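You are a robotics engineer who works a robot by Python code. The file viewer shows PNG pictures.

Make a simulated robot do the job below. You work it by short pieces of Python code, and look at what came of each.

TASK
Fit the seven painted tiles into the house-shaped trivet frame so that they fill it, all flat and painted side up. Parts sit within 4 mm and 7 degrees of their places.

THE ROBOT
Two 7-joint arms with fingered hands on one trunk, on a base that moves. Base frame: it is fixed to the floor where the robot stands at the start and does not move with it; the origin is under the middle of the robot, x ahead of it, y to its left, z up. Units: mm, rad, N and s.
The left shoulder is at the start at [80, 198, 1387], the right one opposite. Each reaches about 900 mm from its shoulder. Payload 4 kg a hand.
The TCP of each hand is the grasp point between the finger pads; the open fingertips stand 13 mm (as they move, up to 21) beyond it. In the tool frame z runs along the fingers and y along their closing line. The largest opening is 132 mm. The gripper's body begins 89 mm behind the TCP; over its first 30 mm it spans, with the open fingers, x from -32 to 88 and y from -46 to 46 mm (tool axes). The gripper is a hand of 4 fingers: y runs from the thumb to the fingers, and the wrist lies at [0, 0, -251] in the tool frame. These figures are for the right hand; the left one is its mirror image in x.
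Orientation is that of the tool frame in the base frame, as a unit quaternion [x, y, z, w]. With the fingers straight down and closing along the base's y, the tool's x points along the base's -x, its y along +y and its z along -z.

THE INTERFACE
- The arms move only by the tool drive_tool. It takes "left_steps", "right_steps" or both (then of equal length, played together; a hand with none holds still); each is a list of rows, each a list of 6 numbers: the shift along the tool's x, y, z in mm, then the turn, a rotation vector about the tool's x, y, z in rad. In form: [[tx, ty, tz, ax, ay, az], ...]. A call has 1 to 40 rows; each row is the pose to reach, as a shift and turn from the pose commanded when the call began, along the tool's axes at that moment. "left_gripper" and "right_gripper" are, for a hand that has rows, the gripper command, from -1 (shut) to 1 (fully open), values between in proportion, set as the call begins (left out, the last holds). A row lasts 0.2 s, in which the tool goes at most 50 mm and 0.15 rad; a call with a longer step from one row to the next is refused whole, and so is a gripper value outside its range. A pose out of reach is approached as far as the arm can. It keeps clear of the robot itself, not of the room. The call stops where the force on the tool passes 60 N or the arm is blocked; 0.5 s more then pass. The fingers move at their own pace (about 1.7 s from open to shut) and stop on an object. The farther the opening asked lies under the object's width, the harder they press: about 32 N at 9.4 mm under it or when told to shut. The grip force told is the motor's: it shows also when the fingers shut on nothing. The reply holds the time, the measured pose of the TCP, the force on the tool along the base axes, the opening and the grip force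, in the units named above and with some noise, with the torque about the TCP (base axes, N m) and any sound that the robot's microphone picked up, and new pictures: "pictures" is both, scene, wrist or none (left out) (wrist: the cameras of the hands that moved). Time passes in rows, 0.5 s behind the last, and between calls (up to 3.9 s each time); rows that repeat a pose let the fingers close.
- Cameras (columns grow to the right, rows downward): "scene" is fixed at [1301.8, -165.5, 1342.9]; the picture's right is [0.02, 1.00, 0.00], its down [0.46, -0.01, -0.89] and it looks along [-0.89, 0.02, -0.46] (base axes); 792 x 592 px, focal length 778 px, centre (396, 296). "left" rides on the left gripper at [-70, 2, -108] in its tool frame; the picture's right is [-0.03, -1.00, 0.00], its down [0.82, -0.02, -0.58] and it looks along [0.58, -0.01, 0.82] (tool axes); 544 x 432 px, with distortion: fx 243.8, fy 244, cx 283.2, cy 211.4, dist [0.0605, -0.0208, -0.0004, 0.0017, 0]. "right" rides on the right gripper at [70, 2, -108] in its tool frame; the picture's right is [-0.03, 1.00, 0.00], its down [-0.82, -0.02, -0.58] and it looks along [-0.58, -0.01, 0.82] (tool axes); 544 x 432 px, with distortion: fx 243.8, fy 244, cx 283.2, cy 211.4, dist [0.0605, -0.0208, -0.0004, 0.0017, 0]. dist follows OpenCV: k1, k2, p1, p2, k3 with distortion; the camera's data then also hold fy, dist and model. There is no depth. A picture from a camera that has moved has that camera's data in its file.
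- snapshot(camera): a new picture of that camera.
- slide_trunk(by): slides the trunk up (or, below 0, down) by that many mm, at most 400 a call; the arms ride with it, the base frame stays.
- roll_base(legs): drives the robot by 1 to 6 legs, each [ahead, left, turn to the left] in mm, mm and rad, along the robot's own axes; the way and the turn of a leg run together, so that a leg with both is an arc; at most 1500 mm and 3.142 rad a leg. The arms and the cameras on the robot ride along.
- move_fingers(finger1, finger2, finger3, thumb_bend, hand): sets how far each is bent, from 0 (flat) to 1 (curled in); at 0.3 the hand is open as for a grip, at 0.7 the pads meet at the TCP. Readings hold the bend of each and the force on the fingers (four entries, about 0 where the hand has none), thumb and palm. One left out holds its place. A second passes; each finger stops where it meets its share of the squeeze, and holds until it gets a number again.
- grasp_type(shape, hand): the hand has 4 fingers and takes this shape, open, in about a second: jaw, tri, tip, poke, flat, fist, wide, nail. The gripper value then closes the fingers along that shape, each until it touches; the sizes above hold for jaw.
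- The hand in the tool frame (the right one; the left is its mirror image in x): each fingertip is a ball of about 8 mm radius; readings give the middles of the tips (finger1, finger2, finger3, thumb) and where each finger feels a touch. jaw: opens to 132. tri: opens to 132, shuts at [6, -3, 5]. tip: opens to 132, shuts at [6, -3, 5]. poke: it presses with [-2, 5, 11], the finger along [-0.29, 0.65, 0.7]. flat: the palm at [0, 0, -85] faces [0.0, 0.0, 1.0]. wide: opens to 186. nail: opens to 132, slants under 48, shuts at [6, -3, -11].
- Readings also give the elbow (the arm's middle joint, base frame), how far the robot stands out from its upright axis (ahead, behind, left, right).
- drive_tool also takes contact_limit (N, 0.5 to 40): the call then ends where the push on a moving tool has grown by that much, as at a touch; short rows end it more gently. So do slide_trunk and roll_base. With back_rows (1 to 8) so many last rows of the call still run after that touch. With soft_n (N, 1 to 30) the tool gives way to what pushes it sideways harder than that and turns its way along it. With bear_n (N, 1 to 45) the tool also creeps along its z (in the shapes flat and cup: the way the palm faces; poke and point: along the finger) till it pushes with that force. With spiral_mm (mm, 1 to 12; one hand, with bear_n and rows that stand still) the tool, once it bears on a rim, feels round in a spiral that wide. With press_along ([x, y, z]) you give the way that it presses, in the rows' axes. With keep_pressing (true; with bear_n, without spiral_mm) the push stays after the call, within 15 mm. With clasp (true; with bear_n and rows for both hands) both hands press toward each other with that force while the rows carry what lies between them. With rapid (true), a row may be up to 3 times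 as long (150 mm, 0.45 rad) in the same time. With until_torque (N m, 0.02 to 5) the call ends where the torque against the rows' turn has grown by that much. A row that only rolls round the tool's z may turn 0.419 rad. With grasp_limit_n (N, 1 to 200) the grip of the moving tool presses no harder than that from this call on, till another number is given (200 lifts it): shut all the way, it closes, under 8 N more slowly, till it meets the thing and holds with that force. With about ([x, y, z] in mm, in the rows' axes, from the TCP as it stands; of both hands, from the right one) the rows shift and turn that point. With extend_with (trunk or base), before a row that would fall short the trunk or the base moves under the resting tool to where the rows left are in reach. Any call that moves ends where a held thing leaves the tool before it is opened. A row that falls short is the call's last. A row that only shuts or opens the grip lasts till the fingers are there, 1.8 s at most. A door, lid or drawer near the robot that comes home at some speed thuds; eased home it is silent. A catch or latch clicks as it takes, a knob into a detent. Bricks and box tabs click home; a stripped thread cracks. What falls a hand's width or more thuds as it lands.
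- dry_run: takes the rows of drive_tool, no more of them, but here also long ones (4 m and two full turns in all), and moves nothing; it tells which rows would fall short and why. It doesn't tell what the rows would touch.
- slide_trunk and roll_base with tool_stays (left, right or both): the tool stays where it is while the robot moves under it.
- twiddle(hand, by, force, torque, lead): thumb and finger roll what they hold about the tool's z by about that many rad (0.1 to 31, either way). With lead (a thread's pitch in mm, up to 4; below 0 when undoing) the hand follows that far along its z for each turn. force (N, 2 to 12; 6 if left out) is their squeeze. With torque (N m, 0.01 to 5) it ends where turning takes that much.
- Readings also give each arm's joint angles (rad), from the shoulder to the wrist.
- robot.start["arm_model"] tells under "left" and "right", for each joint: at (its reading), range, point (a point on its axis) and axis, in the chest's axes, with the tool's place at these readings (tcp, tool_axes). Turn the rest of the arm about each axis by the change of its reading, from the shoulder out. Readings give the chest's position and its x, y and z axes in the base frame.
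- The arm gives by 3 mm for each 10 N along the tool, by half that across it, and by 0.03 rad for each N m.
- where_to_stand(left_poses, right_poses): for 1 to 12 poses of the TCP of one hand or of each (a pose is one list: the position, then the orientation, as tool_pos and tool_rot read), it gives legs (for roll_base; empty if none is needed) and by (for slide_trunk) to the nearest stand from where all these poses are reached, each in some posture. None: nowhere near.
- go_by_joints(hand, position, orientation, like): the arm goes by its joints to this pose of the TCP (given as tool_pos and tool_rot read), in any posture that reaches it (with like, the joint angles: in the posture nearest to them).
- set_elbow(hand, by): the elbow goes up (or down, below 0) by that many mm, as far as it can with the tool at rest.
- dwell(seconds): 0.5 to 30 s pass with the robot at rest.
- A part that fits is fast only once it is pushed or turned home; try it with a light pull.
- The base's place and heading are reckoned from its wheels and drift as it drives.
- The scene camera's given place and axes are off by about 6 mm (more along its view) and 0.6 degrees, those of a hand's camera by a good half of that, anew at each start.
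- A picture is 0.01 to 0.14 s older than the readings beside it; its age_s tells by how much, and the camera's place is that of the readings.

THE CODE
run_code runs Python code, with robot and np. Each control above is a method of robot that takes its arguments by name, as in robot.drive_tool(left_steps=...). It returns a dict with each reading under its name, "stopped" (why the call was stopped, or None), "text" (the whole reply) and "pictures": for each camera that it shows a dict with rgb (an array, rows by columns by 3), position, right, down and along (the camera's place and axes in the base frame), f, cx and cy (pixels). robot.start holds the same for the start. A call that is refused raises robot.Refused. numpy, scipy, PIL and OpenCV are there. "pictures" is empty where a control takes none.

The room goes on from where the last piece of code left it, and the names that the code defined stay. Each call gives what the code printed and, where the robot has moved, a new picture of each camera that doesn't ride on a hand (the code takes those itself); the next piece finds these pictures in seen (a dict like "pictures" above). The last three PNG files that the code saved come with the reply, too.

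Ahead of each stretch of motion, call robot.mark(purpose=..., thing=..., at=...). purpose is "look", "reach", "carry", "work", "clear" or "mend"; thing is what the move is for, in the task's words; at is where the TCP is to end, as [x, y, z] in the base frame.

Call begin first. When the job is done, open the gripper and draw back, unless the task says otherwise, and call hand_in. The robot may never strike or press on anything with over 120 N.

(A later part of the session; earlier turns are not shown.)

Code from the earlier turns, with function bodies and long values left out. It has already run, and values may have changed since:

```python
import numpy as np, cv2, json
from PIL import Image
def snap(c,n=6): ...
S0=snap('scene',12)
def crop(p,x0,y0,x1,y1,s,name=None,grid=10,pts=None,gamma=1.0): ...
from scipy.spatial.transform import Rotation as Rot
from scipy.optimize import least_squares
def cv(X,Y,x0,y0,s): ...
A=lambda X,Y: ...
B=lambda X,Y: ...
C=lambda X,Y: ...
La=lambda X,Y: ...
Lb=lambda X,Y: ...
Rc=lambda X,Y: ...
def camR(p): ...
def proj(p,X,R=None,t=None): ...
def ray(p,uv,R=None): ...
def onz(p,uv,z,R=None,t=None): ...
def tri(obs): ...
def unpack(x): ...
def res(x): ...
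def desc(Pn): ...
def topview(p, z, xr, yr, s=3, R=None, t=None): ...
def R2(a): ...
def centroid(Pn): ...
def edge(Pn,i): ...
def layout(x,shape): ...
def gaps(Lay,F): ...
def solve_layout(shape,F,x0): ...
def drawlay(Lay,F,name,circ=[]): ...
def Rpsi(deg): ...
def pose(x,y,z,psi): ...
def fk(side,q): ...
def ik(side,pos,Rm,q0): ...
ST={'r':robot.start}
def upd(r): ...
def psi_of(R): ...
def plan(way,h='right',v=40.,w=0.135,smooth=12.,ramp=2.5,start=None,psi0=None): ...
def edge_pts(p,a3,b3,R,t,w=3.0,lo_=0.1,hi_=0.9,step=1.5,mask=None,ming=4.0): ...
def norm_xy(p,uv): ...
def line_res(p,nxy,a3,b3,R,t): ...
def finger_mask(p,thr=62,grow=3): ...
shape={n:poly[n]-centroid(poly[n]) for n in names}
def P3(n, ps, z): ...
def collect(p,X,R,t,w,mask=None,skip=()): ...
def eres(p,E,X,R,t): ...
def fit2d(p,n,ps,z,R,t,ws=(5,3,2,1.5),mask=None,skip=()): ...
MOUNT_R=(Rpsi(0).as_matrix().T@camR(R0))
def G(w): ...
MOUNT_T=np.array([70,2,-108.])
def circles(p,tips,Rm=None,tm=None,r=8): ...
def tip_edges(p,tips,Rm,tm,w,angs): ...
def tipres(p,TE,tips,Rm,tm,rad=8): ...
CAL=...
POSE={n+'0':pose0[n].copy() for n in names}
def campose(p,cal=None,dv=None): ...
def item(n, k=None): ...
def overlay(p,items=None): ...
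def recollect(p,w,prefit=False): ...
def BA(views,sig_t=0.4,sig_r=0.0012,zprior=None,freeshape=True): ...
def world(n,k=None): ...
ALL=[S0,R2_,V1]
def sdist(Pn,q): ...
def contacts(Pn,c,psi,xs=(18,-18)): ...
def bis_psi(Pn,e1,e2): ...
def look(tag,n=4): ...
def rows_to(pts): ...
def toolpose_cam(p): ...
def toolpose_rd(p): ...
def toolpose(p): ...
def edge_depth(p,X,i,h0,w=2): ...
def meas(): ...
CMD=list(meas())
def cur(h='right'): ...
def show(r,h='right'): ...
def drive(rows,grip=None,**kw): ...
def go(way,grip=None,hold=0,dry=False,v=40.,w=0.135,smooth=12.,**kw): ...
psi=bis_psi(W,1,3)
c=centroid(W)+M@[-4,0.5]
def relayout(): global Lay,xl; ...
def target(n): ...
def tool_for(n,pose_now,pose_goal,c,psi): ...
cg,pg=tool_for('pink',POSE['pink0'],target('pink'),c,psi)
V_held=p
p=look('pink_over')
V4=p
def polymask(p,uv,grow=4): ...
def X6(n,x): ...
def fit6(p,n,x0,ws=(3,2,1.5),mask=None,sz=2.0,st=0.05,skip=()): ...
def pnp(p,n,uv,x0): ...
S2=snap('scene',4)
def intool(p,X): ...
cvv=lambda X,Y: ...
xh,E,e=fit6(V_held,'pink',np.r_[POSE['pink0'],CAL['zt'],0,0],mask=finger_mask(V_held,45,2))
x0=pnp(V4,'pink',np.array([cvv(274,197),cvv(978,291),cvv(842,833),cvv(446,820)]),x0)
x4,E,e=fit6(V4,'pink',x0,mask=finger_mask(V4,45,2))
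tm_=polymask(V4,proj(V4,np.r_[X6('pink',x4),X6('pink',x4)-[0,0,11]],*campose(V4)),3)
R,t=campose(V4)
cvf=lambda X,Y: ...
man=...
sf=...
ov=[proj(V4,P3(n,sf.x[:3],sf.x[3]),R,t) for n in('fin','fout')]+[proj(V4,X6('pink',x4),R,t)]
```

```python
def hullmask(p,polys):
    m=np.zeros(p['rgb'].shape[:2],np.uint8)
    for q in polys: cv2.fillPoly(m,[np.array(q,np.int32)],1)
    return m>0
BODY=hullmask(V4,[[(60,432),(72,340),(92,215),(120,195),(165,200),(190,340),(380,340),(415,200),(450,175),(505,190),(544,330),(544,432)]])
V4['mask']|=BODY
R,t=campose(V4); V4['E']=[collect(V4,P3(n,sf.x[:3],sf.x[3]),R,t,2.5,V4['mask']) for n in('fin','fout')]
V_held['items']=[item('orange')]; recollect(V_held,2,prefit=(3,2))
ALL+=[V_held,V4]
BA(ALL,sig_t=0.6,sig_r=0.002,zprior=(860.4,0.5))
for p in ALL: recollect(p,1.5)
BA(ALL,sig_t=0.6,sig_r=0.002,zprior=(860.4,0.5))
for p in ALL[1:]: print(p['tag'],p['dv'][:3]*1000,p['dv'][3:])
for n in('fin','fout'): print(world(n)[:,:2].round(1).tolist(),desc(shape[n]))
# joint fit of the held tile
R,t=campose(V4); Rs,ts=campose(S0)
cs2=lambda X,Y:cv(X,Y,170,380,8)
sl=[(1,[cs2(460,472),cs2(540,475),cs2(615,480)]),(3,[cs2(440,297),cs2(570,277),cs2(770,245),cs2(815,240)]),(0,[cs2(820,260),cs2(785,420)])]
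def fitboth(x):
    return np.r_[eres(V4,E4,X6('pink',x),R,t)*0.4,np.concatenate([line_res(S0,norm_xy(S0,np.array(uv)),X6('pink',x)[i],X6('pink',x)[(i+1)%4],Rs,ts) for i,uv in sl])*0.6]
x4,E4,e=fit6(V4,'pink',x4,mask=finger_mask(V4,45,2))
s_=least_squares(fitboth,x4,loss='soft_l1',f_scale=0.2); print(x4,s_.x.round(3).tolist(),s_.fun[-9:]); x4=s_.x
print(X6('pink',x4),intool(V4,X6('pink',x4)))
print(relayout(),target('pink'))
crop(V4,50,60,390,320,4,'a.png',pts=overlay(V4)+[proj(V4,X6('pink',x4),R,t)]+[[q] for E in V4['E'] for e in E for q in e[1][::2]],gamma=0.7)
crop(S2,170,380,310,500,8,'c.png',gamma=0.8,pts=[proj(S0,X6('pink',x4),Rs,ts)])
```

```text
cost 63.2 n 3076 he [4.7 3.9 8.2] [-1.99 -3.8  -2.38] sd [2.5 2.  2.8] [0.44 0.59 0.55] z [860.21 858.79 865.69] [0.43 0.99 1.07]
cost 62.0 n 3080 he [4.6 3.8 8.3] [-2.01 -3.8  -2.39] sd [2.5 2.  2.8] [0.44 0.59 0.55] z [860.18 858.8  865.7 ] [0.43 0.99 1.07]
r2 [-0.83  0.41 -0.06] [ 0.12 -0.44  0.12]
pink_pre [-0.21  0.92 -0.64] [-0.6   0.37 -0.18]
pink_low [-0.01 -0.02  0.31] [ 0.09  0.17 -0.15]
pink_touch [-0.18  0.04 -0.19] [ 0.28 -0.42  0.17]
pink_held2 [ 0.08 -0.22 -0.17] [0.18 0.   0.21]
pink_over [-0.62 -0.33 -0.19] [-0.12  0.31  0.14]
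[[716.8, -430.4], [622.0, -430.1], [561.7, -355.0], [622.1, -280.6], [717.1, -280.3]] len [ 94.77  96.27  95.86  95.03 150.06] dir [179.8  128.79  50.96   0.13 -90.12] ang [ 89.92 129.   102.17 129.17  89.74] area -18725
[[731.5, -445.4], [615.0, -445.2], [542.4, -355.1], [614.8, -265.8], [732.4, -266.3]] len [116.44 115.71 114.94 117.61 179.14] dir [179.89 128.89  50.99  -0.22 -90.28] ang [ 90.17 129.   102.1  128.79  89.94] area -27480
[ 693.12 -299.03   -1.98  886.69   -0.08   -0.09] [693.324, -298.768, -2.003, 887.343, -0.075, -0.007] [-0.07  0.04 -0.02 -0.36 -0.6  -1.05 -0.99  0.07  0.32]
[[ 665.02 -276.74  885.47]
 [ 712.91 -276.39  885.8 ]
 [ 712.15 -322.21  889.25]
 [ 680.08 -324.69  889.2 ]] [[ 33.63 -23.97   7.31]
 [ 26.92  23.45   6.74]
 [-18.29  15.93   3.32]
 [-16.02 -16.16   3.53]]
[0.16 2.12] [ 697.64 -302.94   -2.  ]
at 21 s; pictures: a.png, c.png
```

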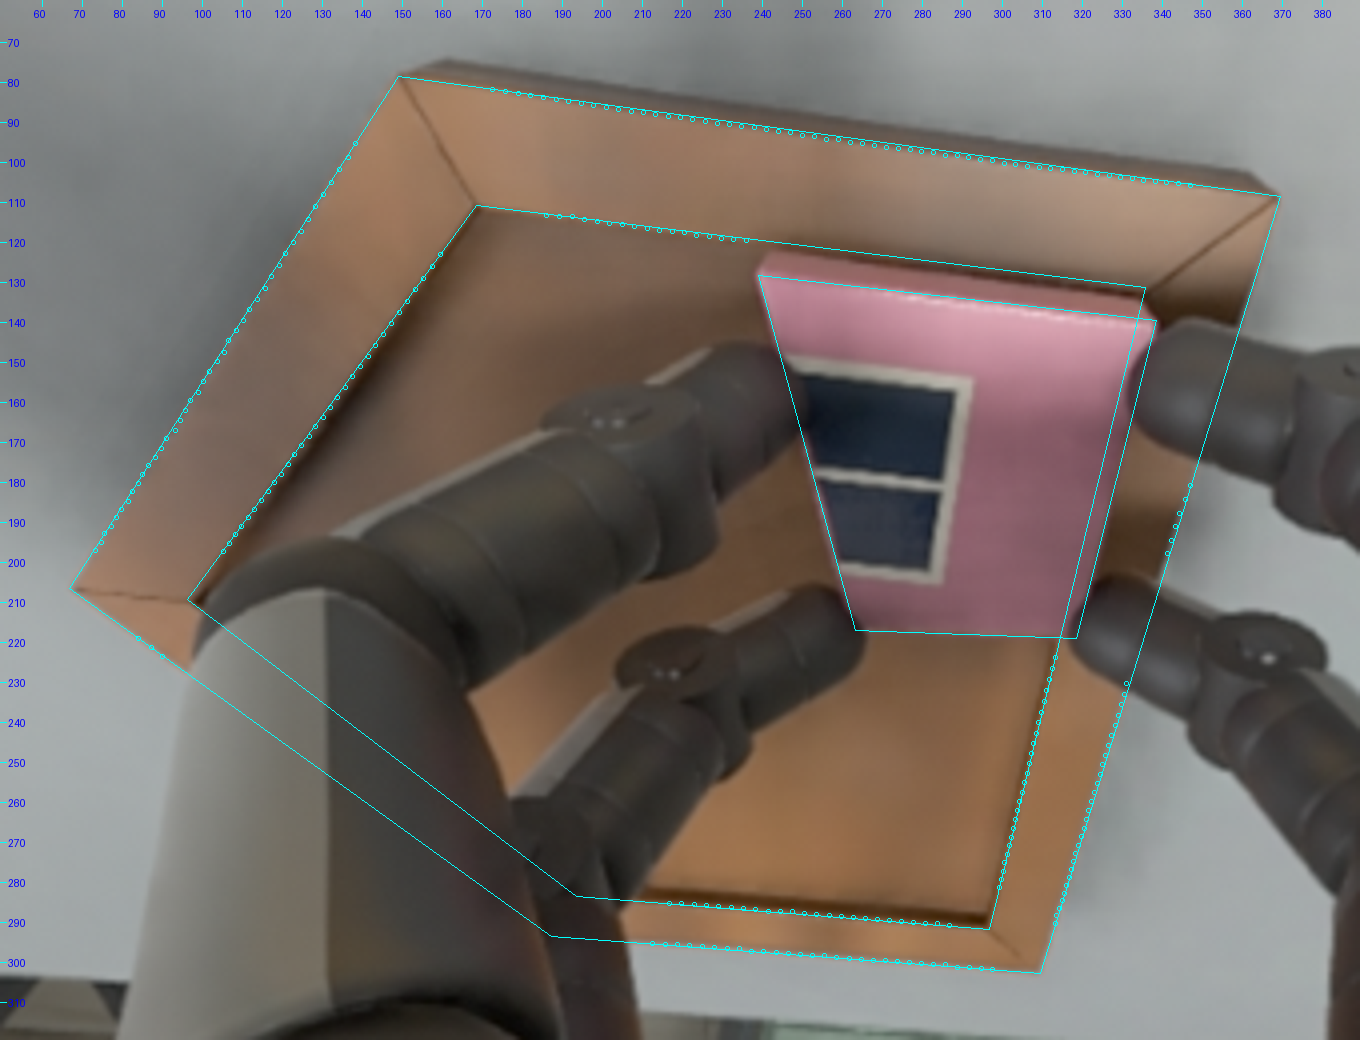

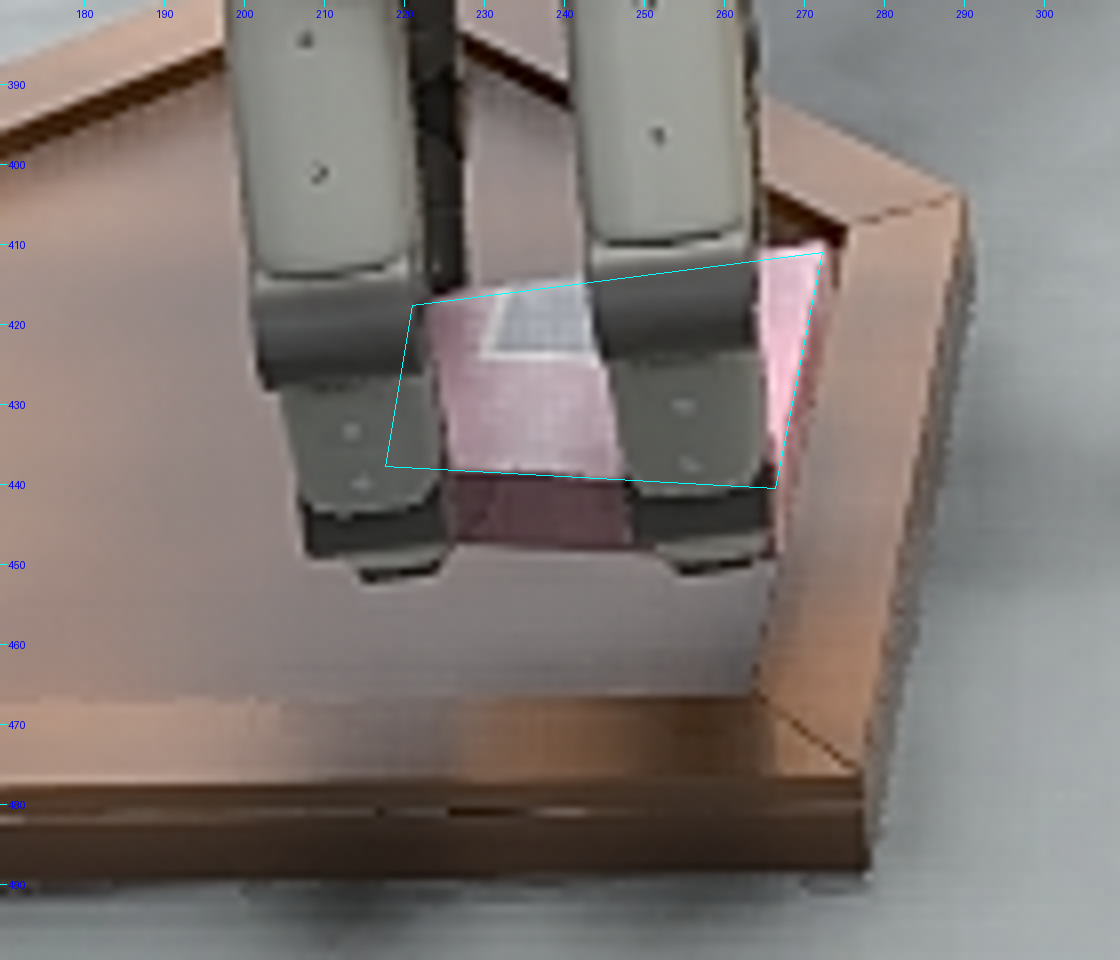

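```python
c1=CMD[0][:2]+[3.0,-6.5]; pg=psi_of(CMD[1])+0.2
robot.mark(purpose='carry',thing='pink tile',at=[*c1,872.7])
r=drive(rows_to([(*(c1-np.array([1.2,-2.2])),889.5,pg),(*c1,885,pg),(*c1,880.5,pg),(*c1,877,pg),(*c1,874.6,pg),(*c1,873.2,pg)]),contact_limit=3,grasp_limit_n=4)
V5=look('pink_down'); V5['items']=[item('fin'),item('fout')]
S3=snap('scene',4)
crop(V5,170,80,400,280,6,'a.png',gamma=0.7,pts=overlay(V5))
crop(S3,170,380,310,500,8,'c.png',gamma=0.8)
```

```text
t 22.8 stop None 
  pos [ 697.33 -313.14  871.78] cmd [ 697.33 -312.47  873.2 ] read [696.4, -313.2, 871.7] psi -81.50 tilt [ 1.2 -0.3] F [-0.4, -0.1, 0.1] w 38.6 g 4.1 q7 1.787 chestz 1307.0 
  tips [[17.8, 28.9, 5.1], [-18.2, 22.4, 5.0], [-18.3, -23.2, 5.2], [18.3, -28.1, 5.0]] [0.57, 0.61, 0.61, 0.57] [3.2, 2.5, 2.5, 0.0, 2.8, 0.0]
   right_touch: [[19.5, 23.1, 6.9], [-17.2, 17.3, 4.5], [-17.3, -17.9, 5.1], [18.6, -22.3, 5.4]]
at 23 s; pictures: scene, a.png, c.png
```

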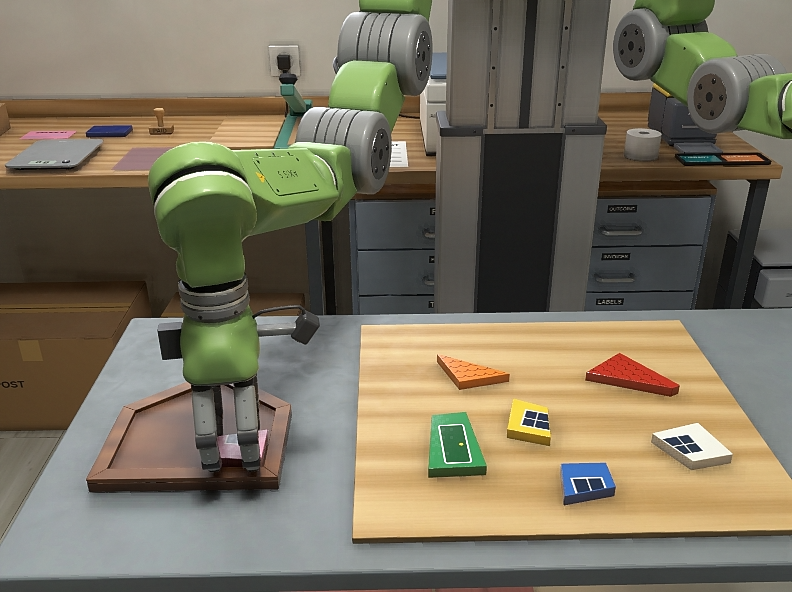

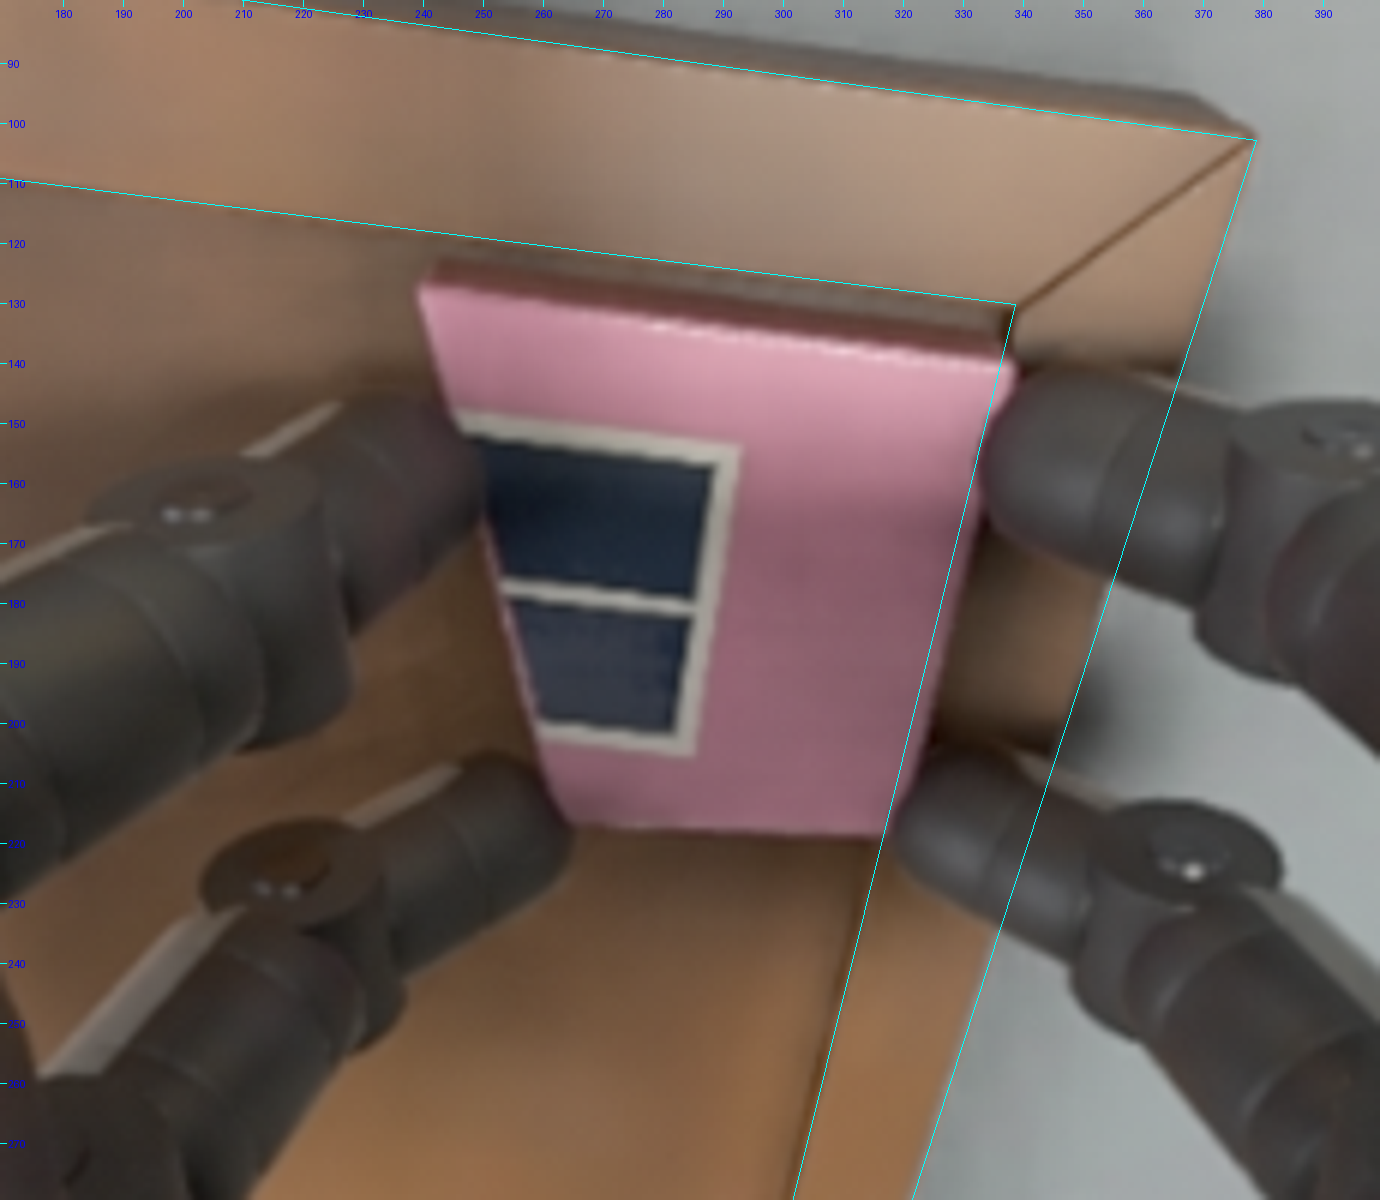

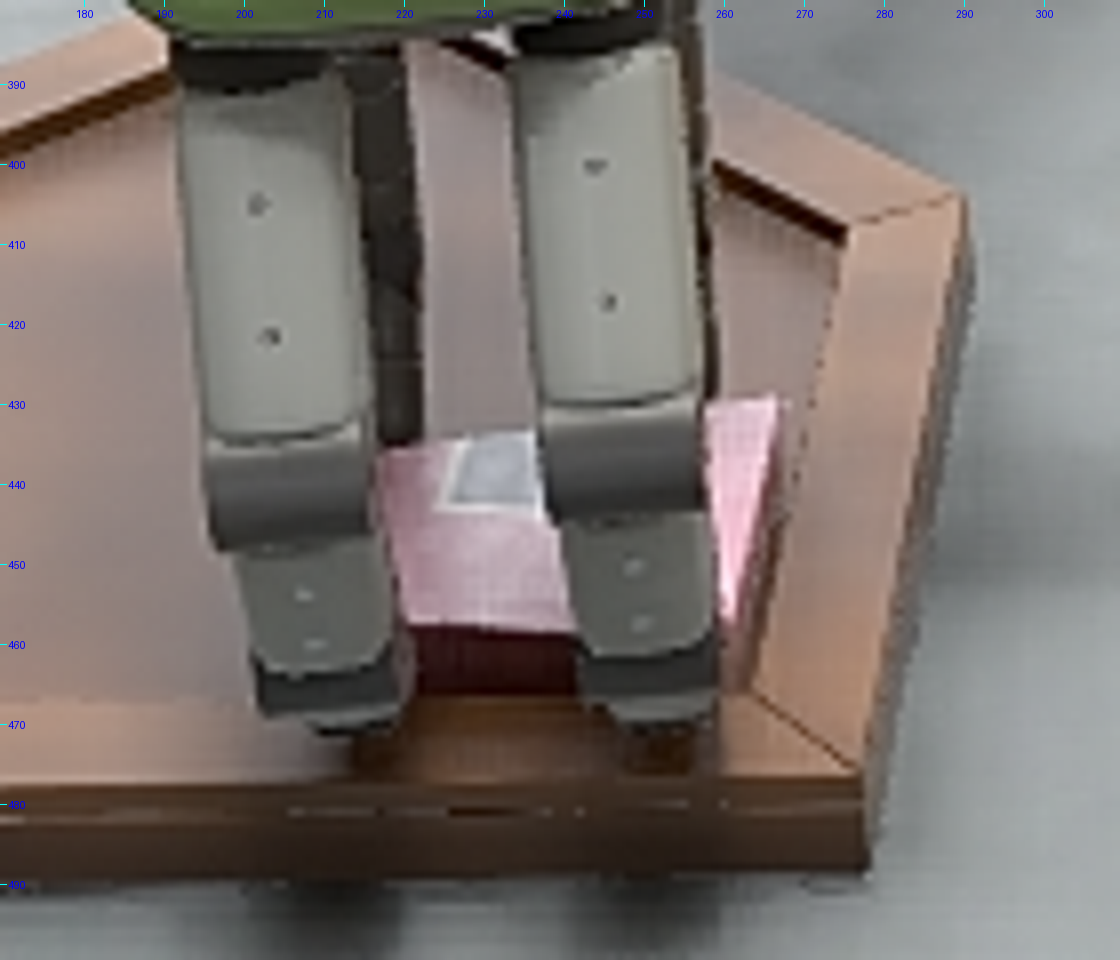

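```python
def heldpose(p,Xt):
    # tool-frame corners -> world via this view's camera
    R,t=campose(p); he=CAL['he']; Rc=Rot.from_rotvec(he[:3]).as_matrix()@MOUNT_R
    return ((Xt-MOUNT_T-he[3:])@Rc)@R.T+t
def x6_from(n,X):
    return least_squares(lambda x:(X6(n,x)-X).ravel(),np.r_[X.mean(0)[:2],np.arctan2(*(X[1]-X[0])[1::-1])-np.arctan2(*(shape[n][1]-shape[n][0])[::-1]),X[:,2].mean(),0,0]).x
Xt=intool(V4,X6('pink',x4))
x5=x6_from('pink',heldpose(V5,Xt))
V5['mask']=finger_mask(V5,50,4)|BODY|polymask(V5,proj(V5,np.r_[X6('pink',x5),X6('pink',x5)-[0,0,11]],*campose(V5)),2)
recollect(V5,2.5); ALL.append(V5)
BA(ALL,sig_t=0.6,sig_r=0.002,zprior=(860.4,0.5))
print(V5['dv'])
x5=x6_from('pink',heldpose(V5,Xt))
R,t=campose(V5); E5=collect(V5,X6('pink',x5),R,t,2,finger_mask(V5,45,2))
s_=least_squares(lambda x:np.r_[eres(V5,E5,X6('pink',x),R,t)*0.4,(x[3]-x5[3])/1.,(x[4:]-x5[4:])/0.02],x5,loss='soft_l1',f_scale=0.2); x5=s_.x
print(X6('pink',x5)); print(world('fin'))
crop(V5,170,80,400,280,6,'a.png',gamma=0.7,pts=overlay(V5)+[proj(V5,X6('pink',x5),R,t)])
crop(S3,170,380,310,500,8,'c.png',gamma=0.8,pts=[proj(S0,X6('pink',x5),*campose(S0))])
```

```text
cost 65.4 n 3765 he [4.1 3.4 7.8] [-1.96 -3.93 -2.41] sd [2.3 1.9 2.8] [0.42 0.57 0.53] z [860.14 858.36 865.26] [0.42 0.85 0.94]
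[-0.   -0.   -0.   -0.15 -0.11  0.33]
[[ 668.54 -282.89  865.05]
 [ 716.45 -283.2   865.73]
 [ 715.04 -329.05  869.13]
 [ 682.91 -331.09  868.84]]
[[ 717.03 -430.51  858.36]
 [ 622.11 -430.31  858.36]
 [ 561.51 -355.4   858.36]
 [ 622.05 -280.56  858.36]
 [ 717.18 -280.55  858.36]]
at 23 s; pictures: a.png, c.png
```

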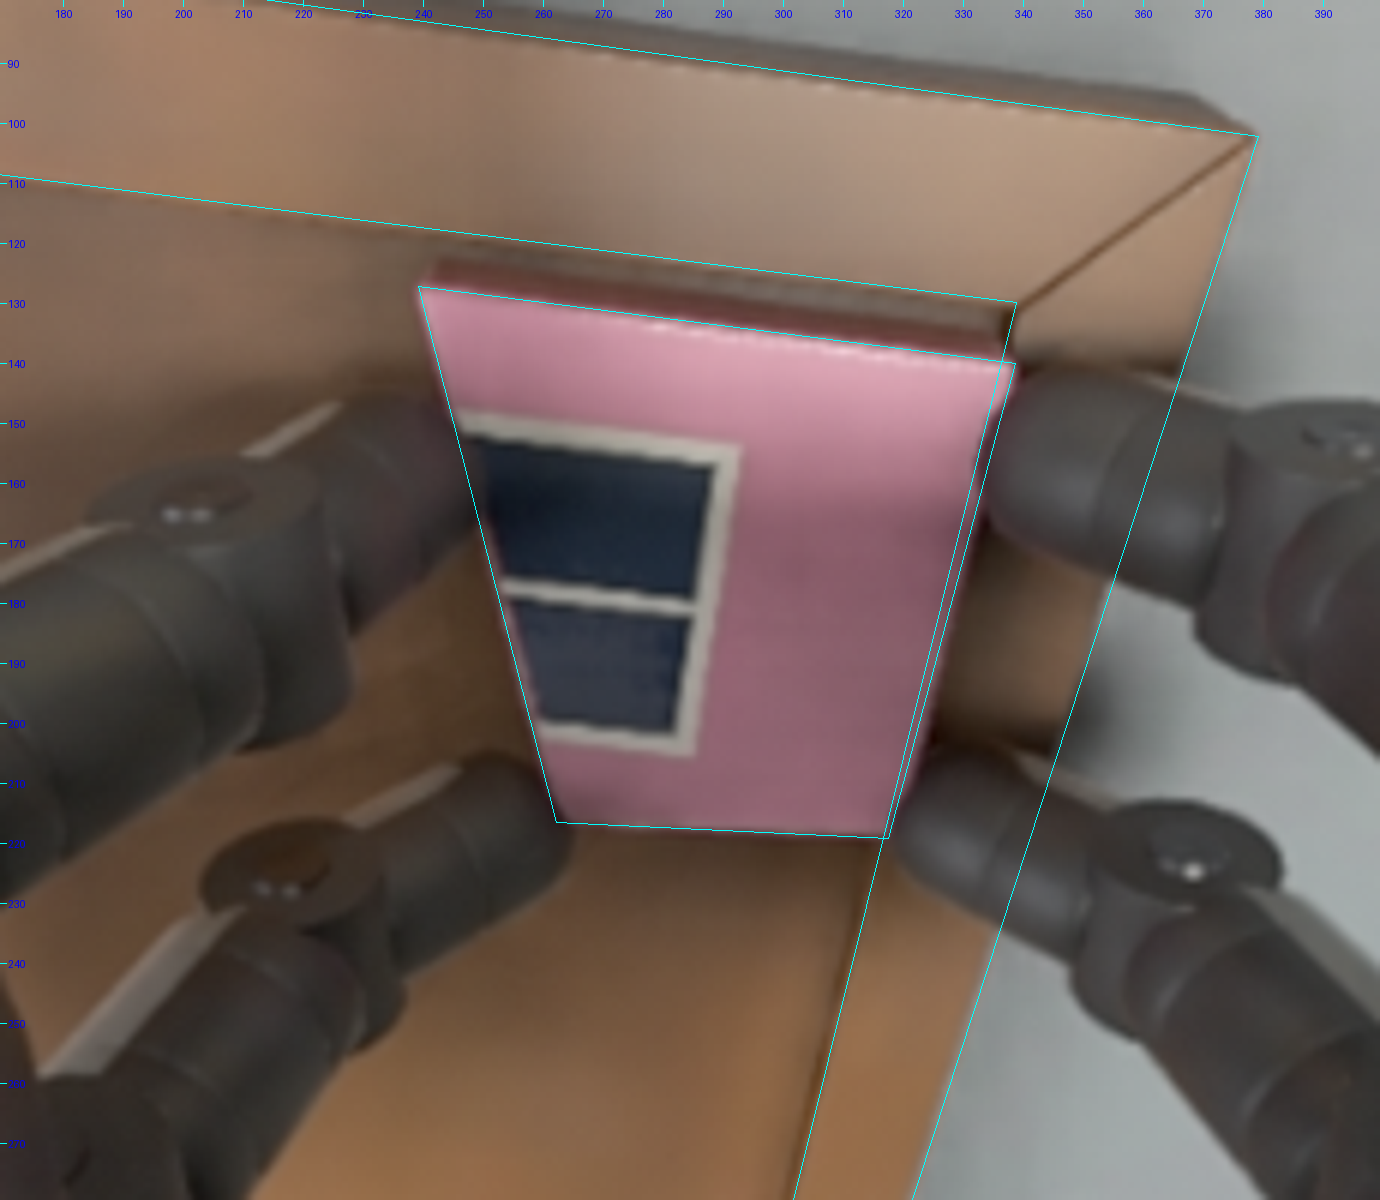

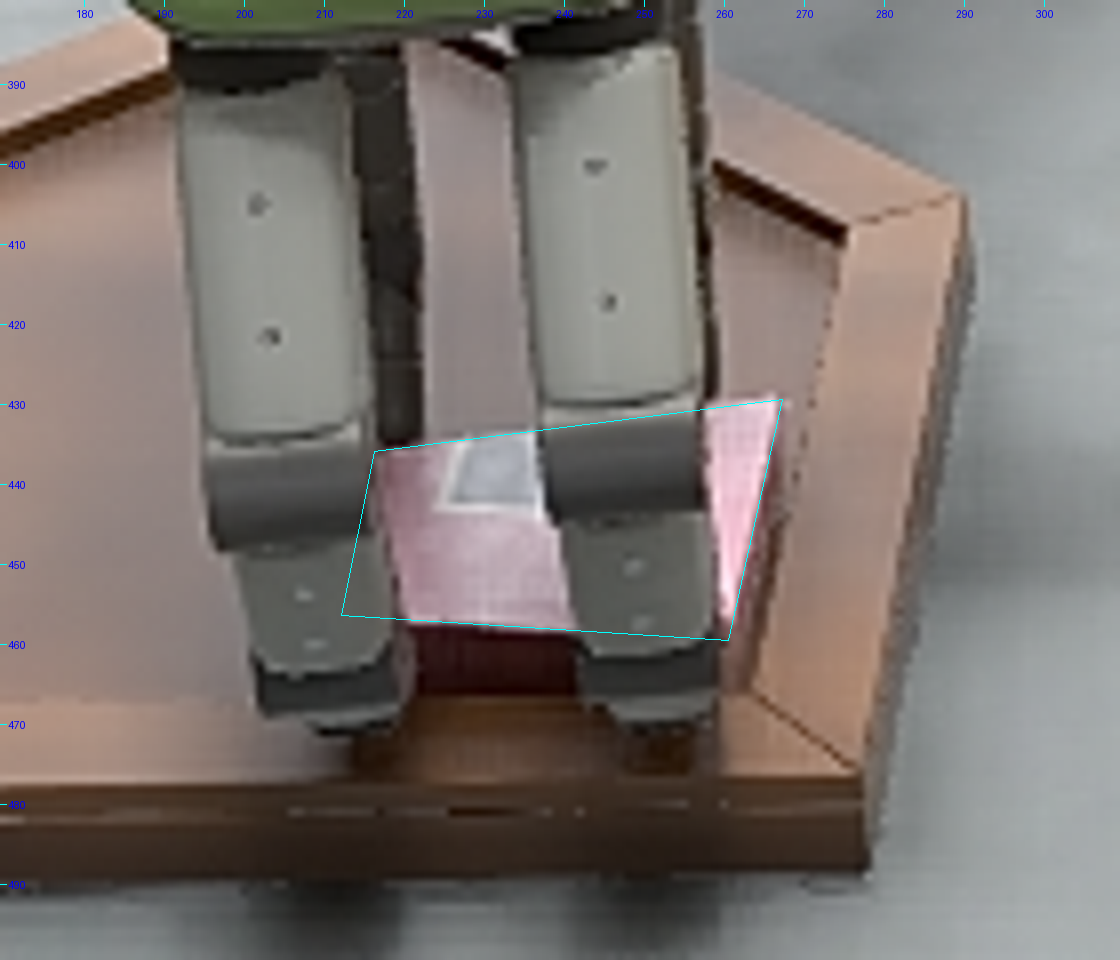

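```python
c1=CMD[0][:2]+[0.6,2.7]; pg=psi_of(CMD[1])+0.7; z=CMD[0][2]
robot.mark(purpose='carry',thing='pink tile',at=[*c1,872])
r=drive(rows_to([(*(0.5*(c1+CMD[0][:2])),z,pg-0.35),(*c1,z,pg)]),contact_limit=2.5)
V6=look('pink_home'); V6['items']=[item('fin'),item('fout')]
robot.mark(purpose='clear',thing='pink tile',at=[*c1,872])
r=drive([[0]*6],grip=G(56)); ST['psi_right']=pg
V7=look('pink_rel'); V7['items']=[item('fin'),item('fout')]
S3=snap('scene',4)
crop(V6,170,80,400,280,4,'a.png',gamma=0.7)
crop(V7,170,80,400,280,5,'b.png',gamma=0.7)
crop(S3,170,380,310,500,6,'c.png',gamma=0.8)
```

```text
t 23.6 stop None 
  pos [ 697.65 -311.12  873.33] cmd [ 697.93 -309.77  873.2 ] read [697.6, -311.7, 873.7] psi -80.85 tilt [ 0.6 -1.1] F [-0.3, -1.7, -1.1] w 38.6 g 4.1 q7 1.775 chestz 1307.0 
  tips [[17.8, 28.9, 5.1], [-18.2, 22.4, 5.0], [-18.3, -23.2, 5.2], [18.3, -28.1, 5.0]] [0.57, 0.61, 0.61, 0.57] [2.7, 2.6, 2.9, 0.0, 2.8, 0.0]
   right_touch: [[18.8, 23.1, 6.4], [-17.2, 16.7, 5.0], [-17.0, -17.0, 5.1], [19.2, -21.2, 5.7]]
t 24.8 stop None 
  pos [ 697.32 -309.75  872.94] cmd [ 697.93 -309.77  873.2 ] read [696.4, -309.8, 873.0] psi -80.80 tilt [1.3 0.2] F [0.6, 0.0, -0.1] w 55.4 g 0.0 q7 1.777 chestz 1307.0 
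  tips [[17.5, 34.5, 5.2], [-17.9, 35.0, 5.1], [-18.0, -34.5, 5.9], [19.1, -35.0, 4.9]] [0.53, 0.53, 0.53, 0.53] [0.0, 0.0, 0.0, 0.0, 0.1, 0.1]
at 25 s; pictures: scene, a.png, b.png, c.png
```

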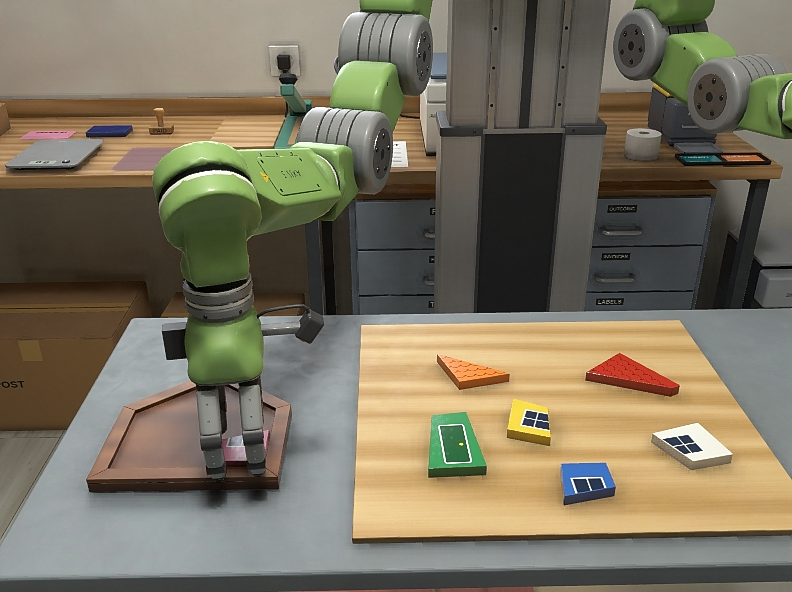

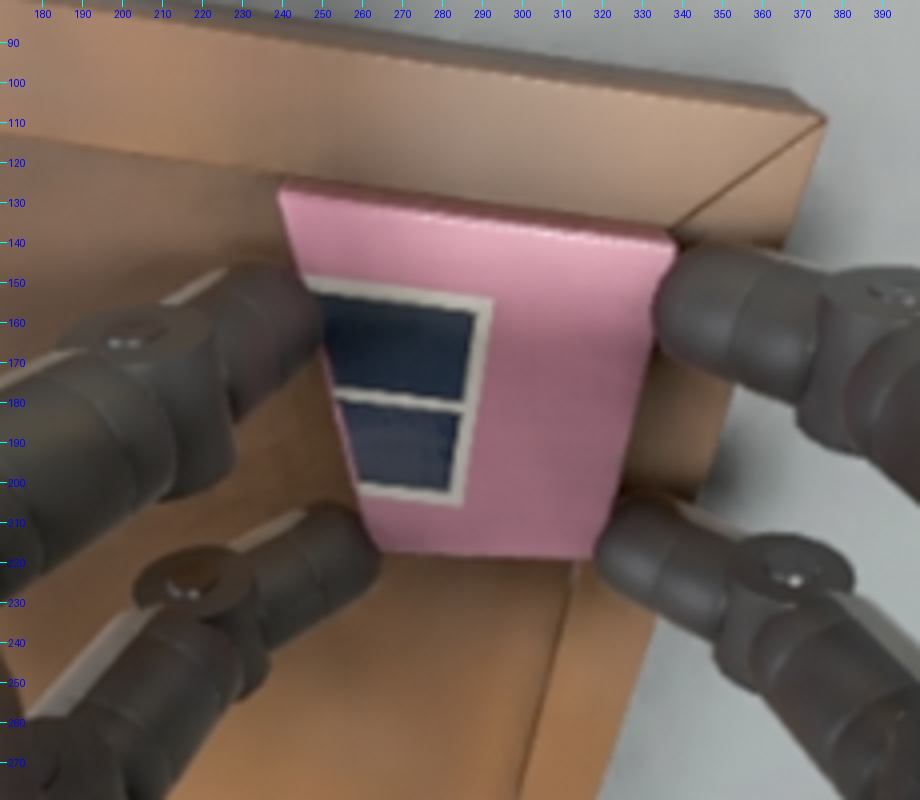

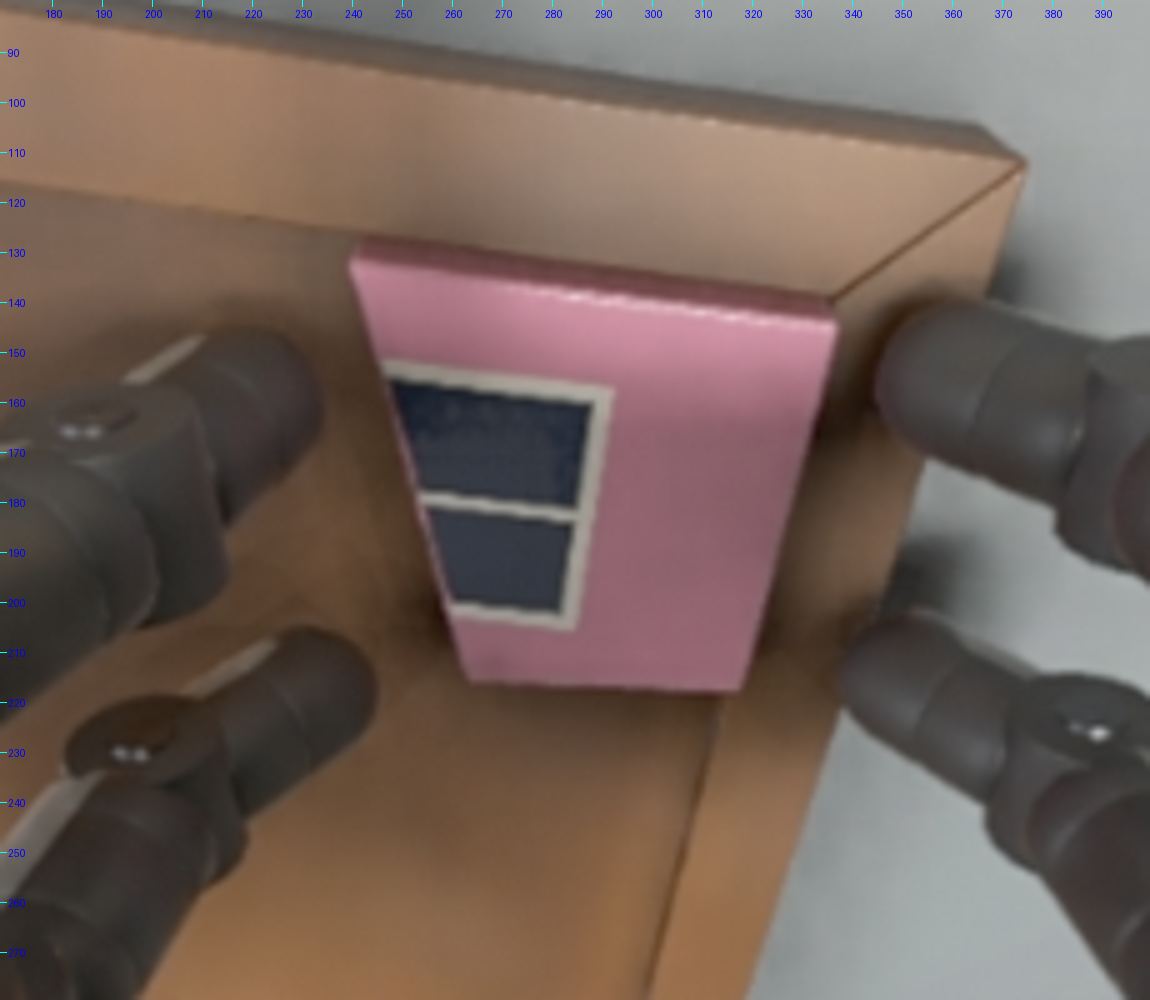

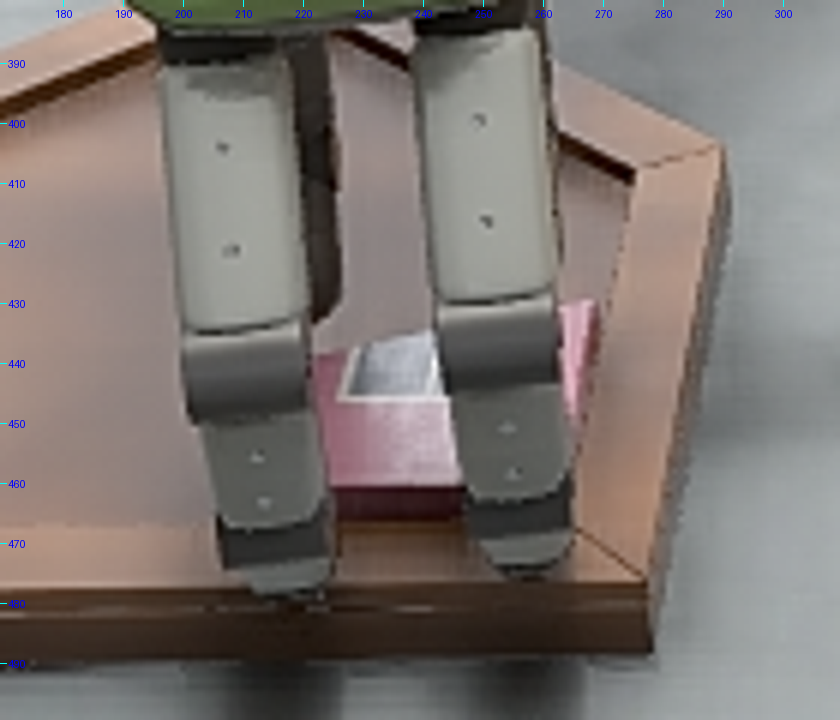

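```python
def tilemask(p,X,g=2): return polymask(p,proj(p,np.r_[X,X-[0,0,11]],*campose(p)),g)
POSE['pink1']=np.r_[x5[0]+0.6,x5[1]+2.7,x5[2]+0.012]
V7['mask']=finger_mask(V7,50,4)|BODY
V7['items']=[item('fin'),item('fout'),item('pink','pink1')]
def recollect(p,w,prefit=False):
    R,t=campose(p); p['E']=[]
    if 'mask' not in p: p['mask']=(finger_mask(p,50,4)|BODY) if 'dist' in p else np.zeros(p['rgb'].shape[:2],bool)
    tm=np.zeros_like(p['mask'])
    for n,k,z in p['items']:
        if z=='zp': tm|=tilemask(p,P3(n,POSE[k],CAL[z]),1 if 'dist' not in p else 2)
    for n,k,z in p['items']:
        ps=POSE[k]; skip=p.get('skip',{}).get(n,()); m=p['mask']|tm if z=='zf' else p['mask']
        if prefit and z!='zf':
            try: ps,E,e=fit2d(p,n,ps,CAL[z],R,t,ws=prefit,mask=m,skip=skip)
            except Exception as ex: E=[]
        else: E=collect(p,P3(n,ps,CAL[z]),R,t,w,m,skip)
        p['E'].append(E)
recollect(V7,2.5,prefit=(3,2)); ALL.append(V7)
BA(ALL,sig_t=0.6,sig_r=0.002,zprior=(860.4,0.5))
print(world('pink','pink1'),world('fin'),V7['dv'])
W=world('orange')[:,:2]; a,b,nrm=edge(W,0); d=(b-a)/np.linalg.norm(b-a); psi=np.degrees(np.arctan2(d[1],d[0]))
foot=a+d*((W[2]-a)@d); c=foot-nrm*14.2
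cs_=contacts(W,c,psi); print(c,psi,centroid(W),cs_)
c=c+Rpsi(psi).as_matrix()[:2,:2]@[0,np.mean([a_[1] for a_ in cs_])]
p0=CMD[0]; ps0=ST['psi_right']
way=[(p0[0],p0[1],897,ps0),(*(0.5*(p0[:2]+c)),912,0.5*(ps0+psi)),(*c,897,psi),(*c,866,psi)]
t=go(way,dry=True)
if 'every row' in t:
    robot.mark(purpose='reach',thing='orange roof tile',at=[*c,864])
    r=go(way)
    V8=look('orange_low'); V8['items']=[item('orange'),item('yellow')]
    crop(V8,130,40,460,330,3,'a.png',pts=overlay(V8))
    S4=snap('scene',4); S4['items']=[item('fin'),item('fout'),item('pink','pink1')]
    crop(S4,75,355,305,505,5,'c.png',pts=overlay(S4))
```

```text
cost 81.1 n 4510 he [4.9 3.9 9. ] [-1.91 -3.67 -2.51] sd [2.2 1.8 2.6] [0.41 0.54 0.52] z [860.15 858.83 865.98] [0.42 0.72 0.71]
[[ 668.16 -279.62  865.98]
 [ 716.15 -278.01  865.98]
 [ 716.78 -324.02  865.98]
 [ 684.65 -327.3   865.98]] [[ 716.69 -430.02  858.83]
 [ 622.01 -429.69  858.83]
 [ 561.69 -354.97  858.83]
 [ 622.17 -280.41  858.83]
 [ 717.11 -280.49  858.83]] [-0.    0.    0.    0.32  0.35 -0.07]
[554.01 -66.92] 60.714966230497296 [553.   -68.38] [(18, np.float64(22.1), 'edge', 0, np.float64(30.4), np.float64(61.1)), (18, np.float64(-22.8), 'edge', 2, np.float64(16.9), np.float64(47.2)), (-18, np.float64(22.1), 'edge', 0, np.float64(66.4), np.float64(25.1)), (-18, np.float64(-21.4), 'edge', 1, np.float64(42.8), np.float64(17.4))]
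23 every row is in reach
t 30.4 stop None 
  pos [553.54 -67.84 865.6 ] cmd [554.01 -66.92 866.  ] read [553.4, -67.9, 865.3] psi 60.69 tilt [-1.2 -3.5] F [0.5, 0.1, 0.5] w 55.5 g 0.0 q7 -0.257 chestz 1309.3 
  tips [[17.5, 34.5, 5.2], [-18.1, 36.0, 5.4], [-18.4, -36.4, 5.1], [19.1, -35.0, 4.9]] [0.53, 0.53, 0.53, 0.53] [0.0, 0.0, 0.0, 0.1, 0.0, 0.0]
at 30 s; pictures: scene, a.png, c.png
```

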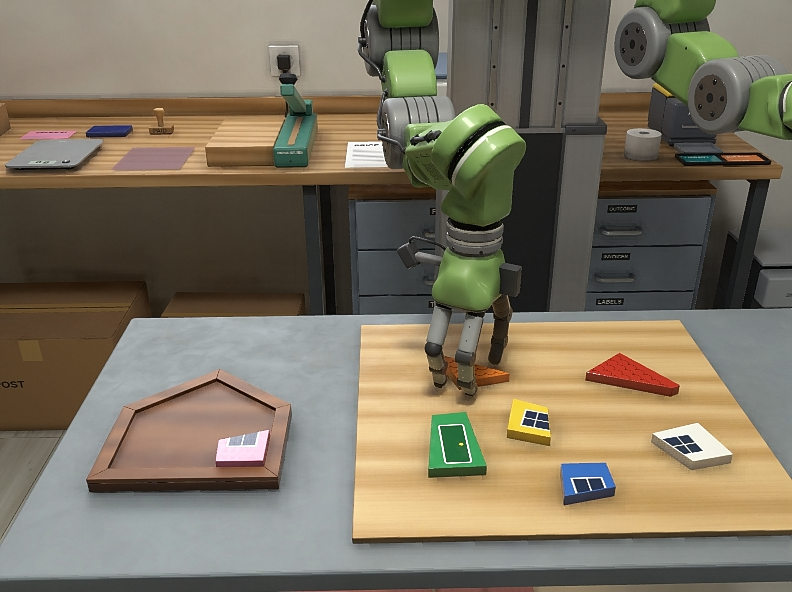

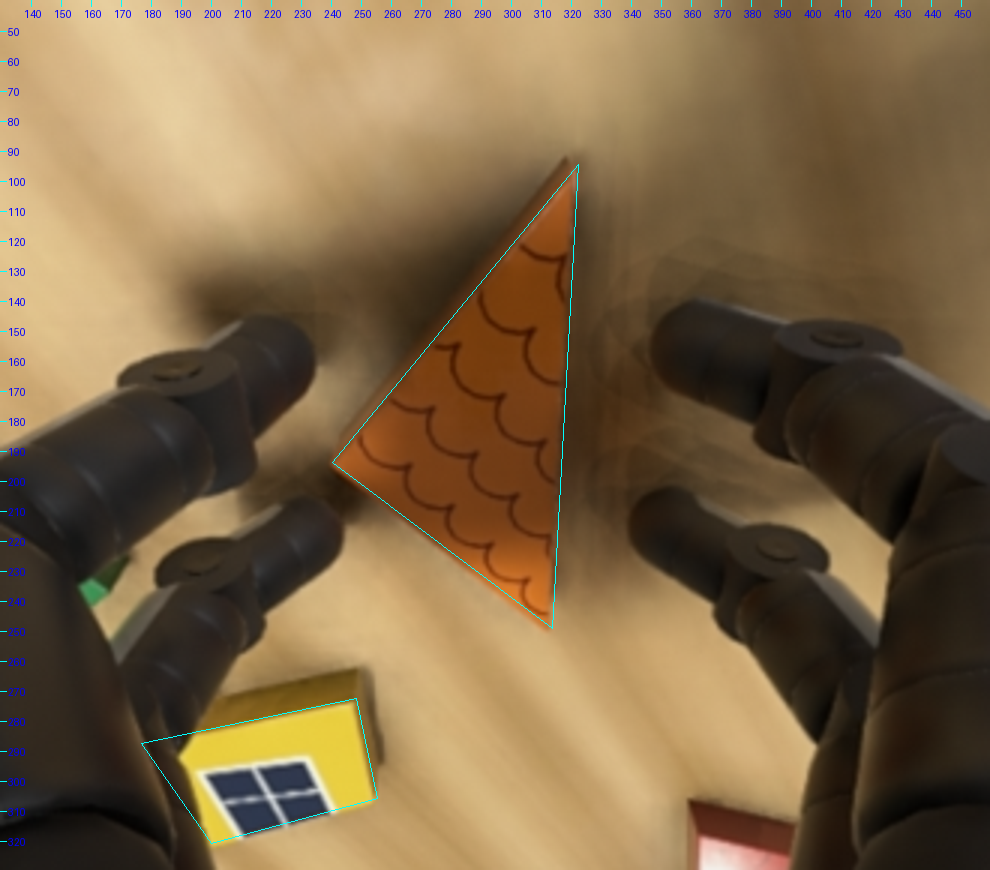

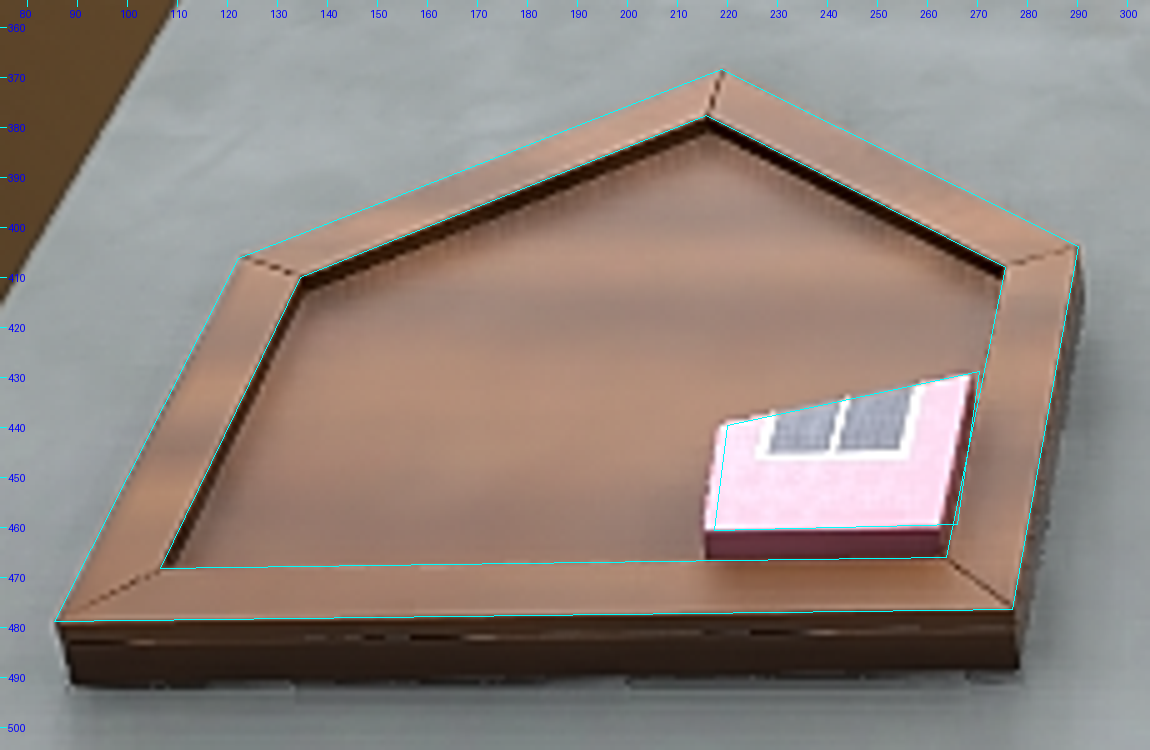

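```python
POSE['pink1']=fit2d(S4,'pink',POSE['pink1']+[0,-2,0],CAL['zp'],*campose(S4),ws=(2.5,1.5,1.2))[0]
V7['mask']=finger_mask(V7,40,3)|BODY
recollect(V7,2); recollect(S4,1.2); recollect(V8,2,prefit=(3,2)); ALL+=[V8,S4]
import time; t0=time.time()
BA(ALL,sig_t=0.6,sig_r=0.002,zprior=(860.4,0.5))
for p in ALL: recollect(p,1.3)
BA(ALL,sig_t=0.6,sig_r=0.002,zprior=(860.4,0.5)); print(time.time()-t0)
for p in ALL: 
    if 'dv' in p: print(p['tag'],p['dv'][:3]*1000,p['dv'][3:])
print(world('pink','pink1'),world('fin'))
print(desc(shape['pink']),desc(shape['orange']),sep='\n')
print(intool(V8,world('orange')))
crop(V8,130,40,460,330,3,'a.png',pts=overlay(V8))
crop(V7,170,80,400,280,5,'b.png',gamma=0.7,pts=overlay(V7)+[[q] for e in V7['E'][2] for q in e[1][::2]])
crop(S4,195,400,305,495,9,'c.png',pts=overlay(S4))
```

```text
cost 96.7 n 5422 he [3.4 2.7 7.9] [-1.96 -3.95 -2.33] sd [1.9 1.5 2.2] [0.36 0.46 0.47] z [860.13 858.19 865.26] [0.41 0.67 0.65]
Traceback (most recent call last):
  File "code31", line 7, in <module>
    for p in ALL: recollect(p,1.3)
                  ~~~~~~~~~^^^^^^^
  File "code30", line 13, in recollect
    ps=POSE[k]; skip=p.get('skip',{}).get(n,()); m=p['mask']|tm if z=='zf' else p['mask']
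                                                   ~~~~~~~~~^~~
TypeError: unsupported operand type(s) for |: 'NoneType' and 'int'
at 30 s; pictures: none, as the robot has not moved
```

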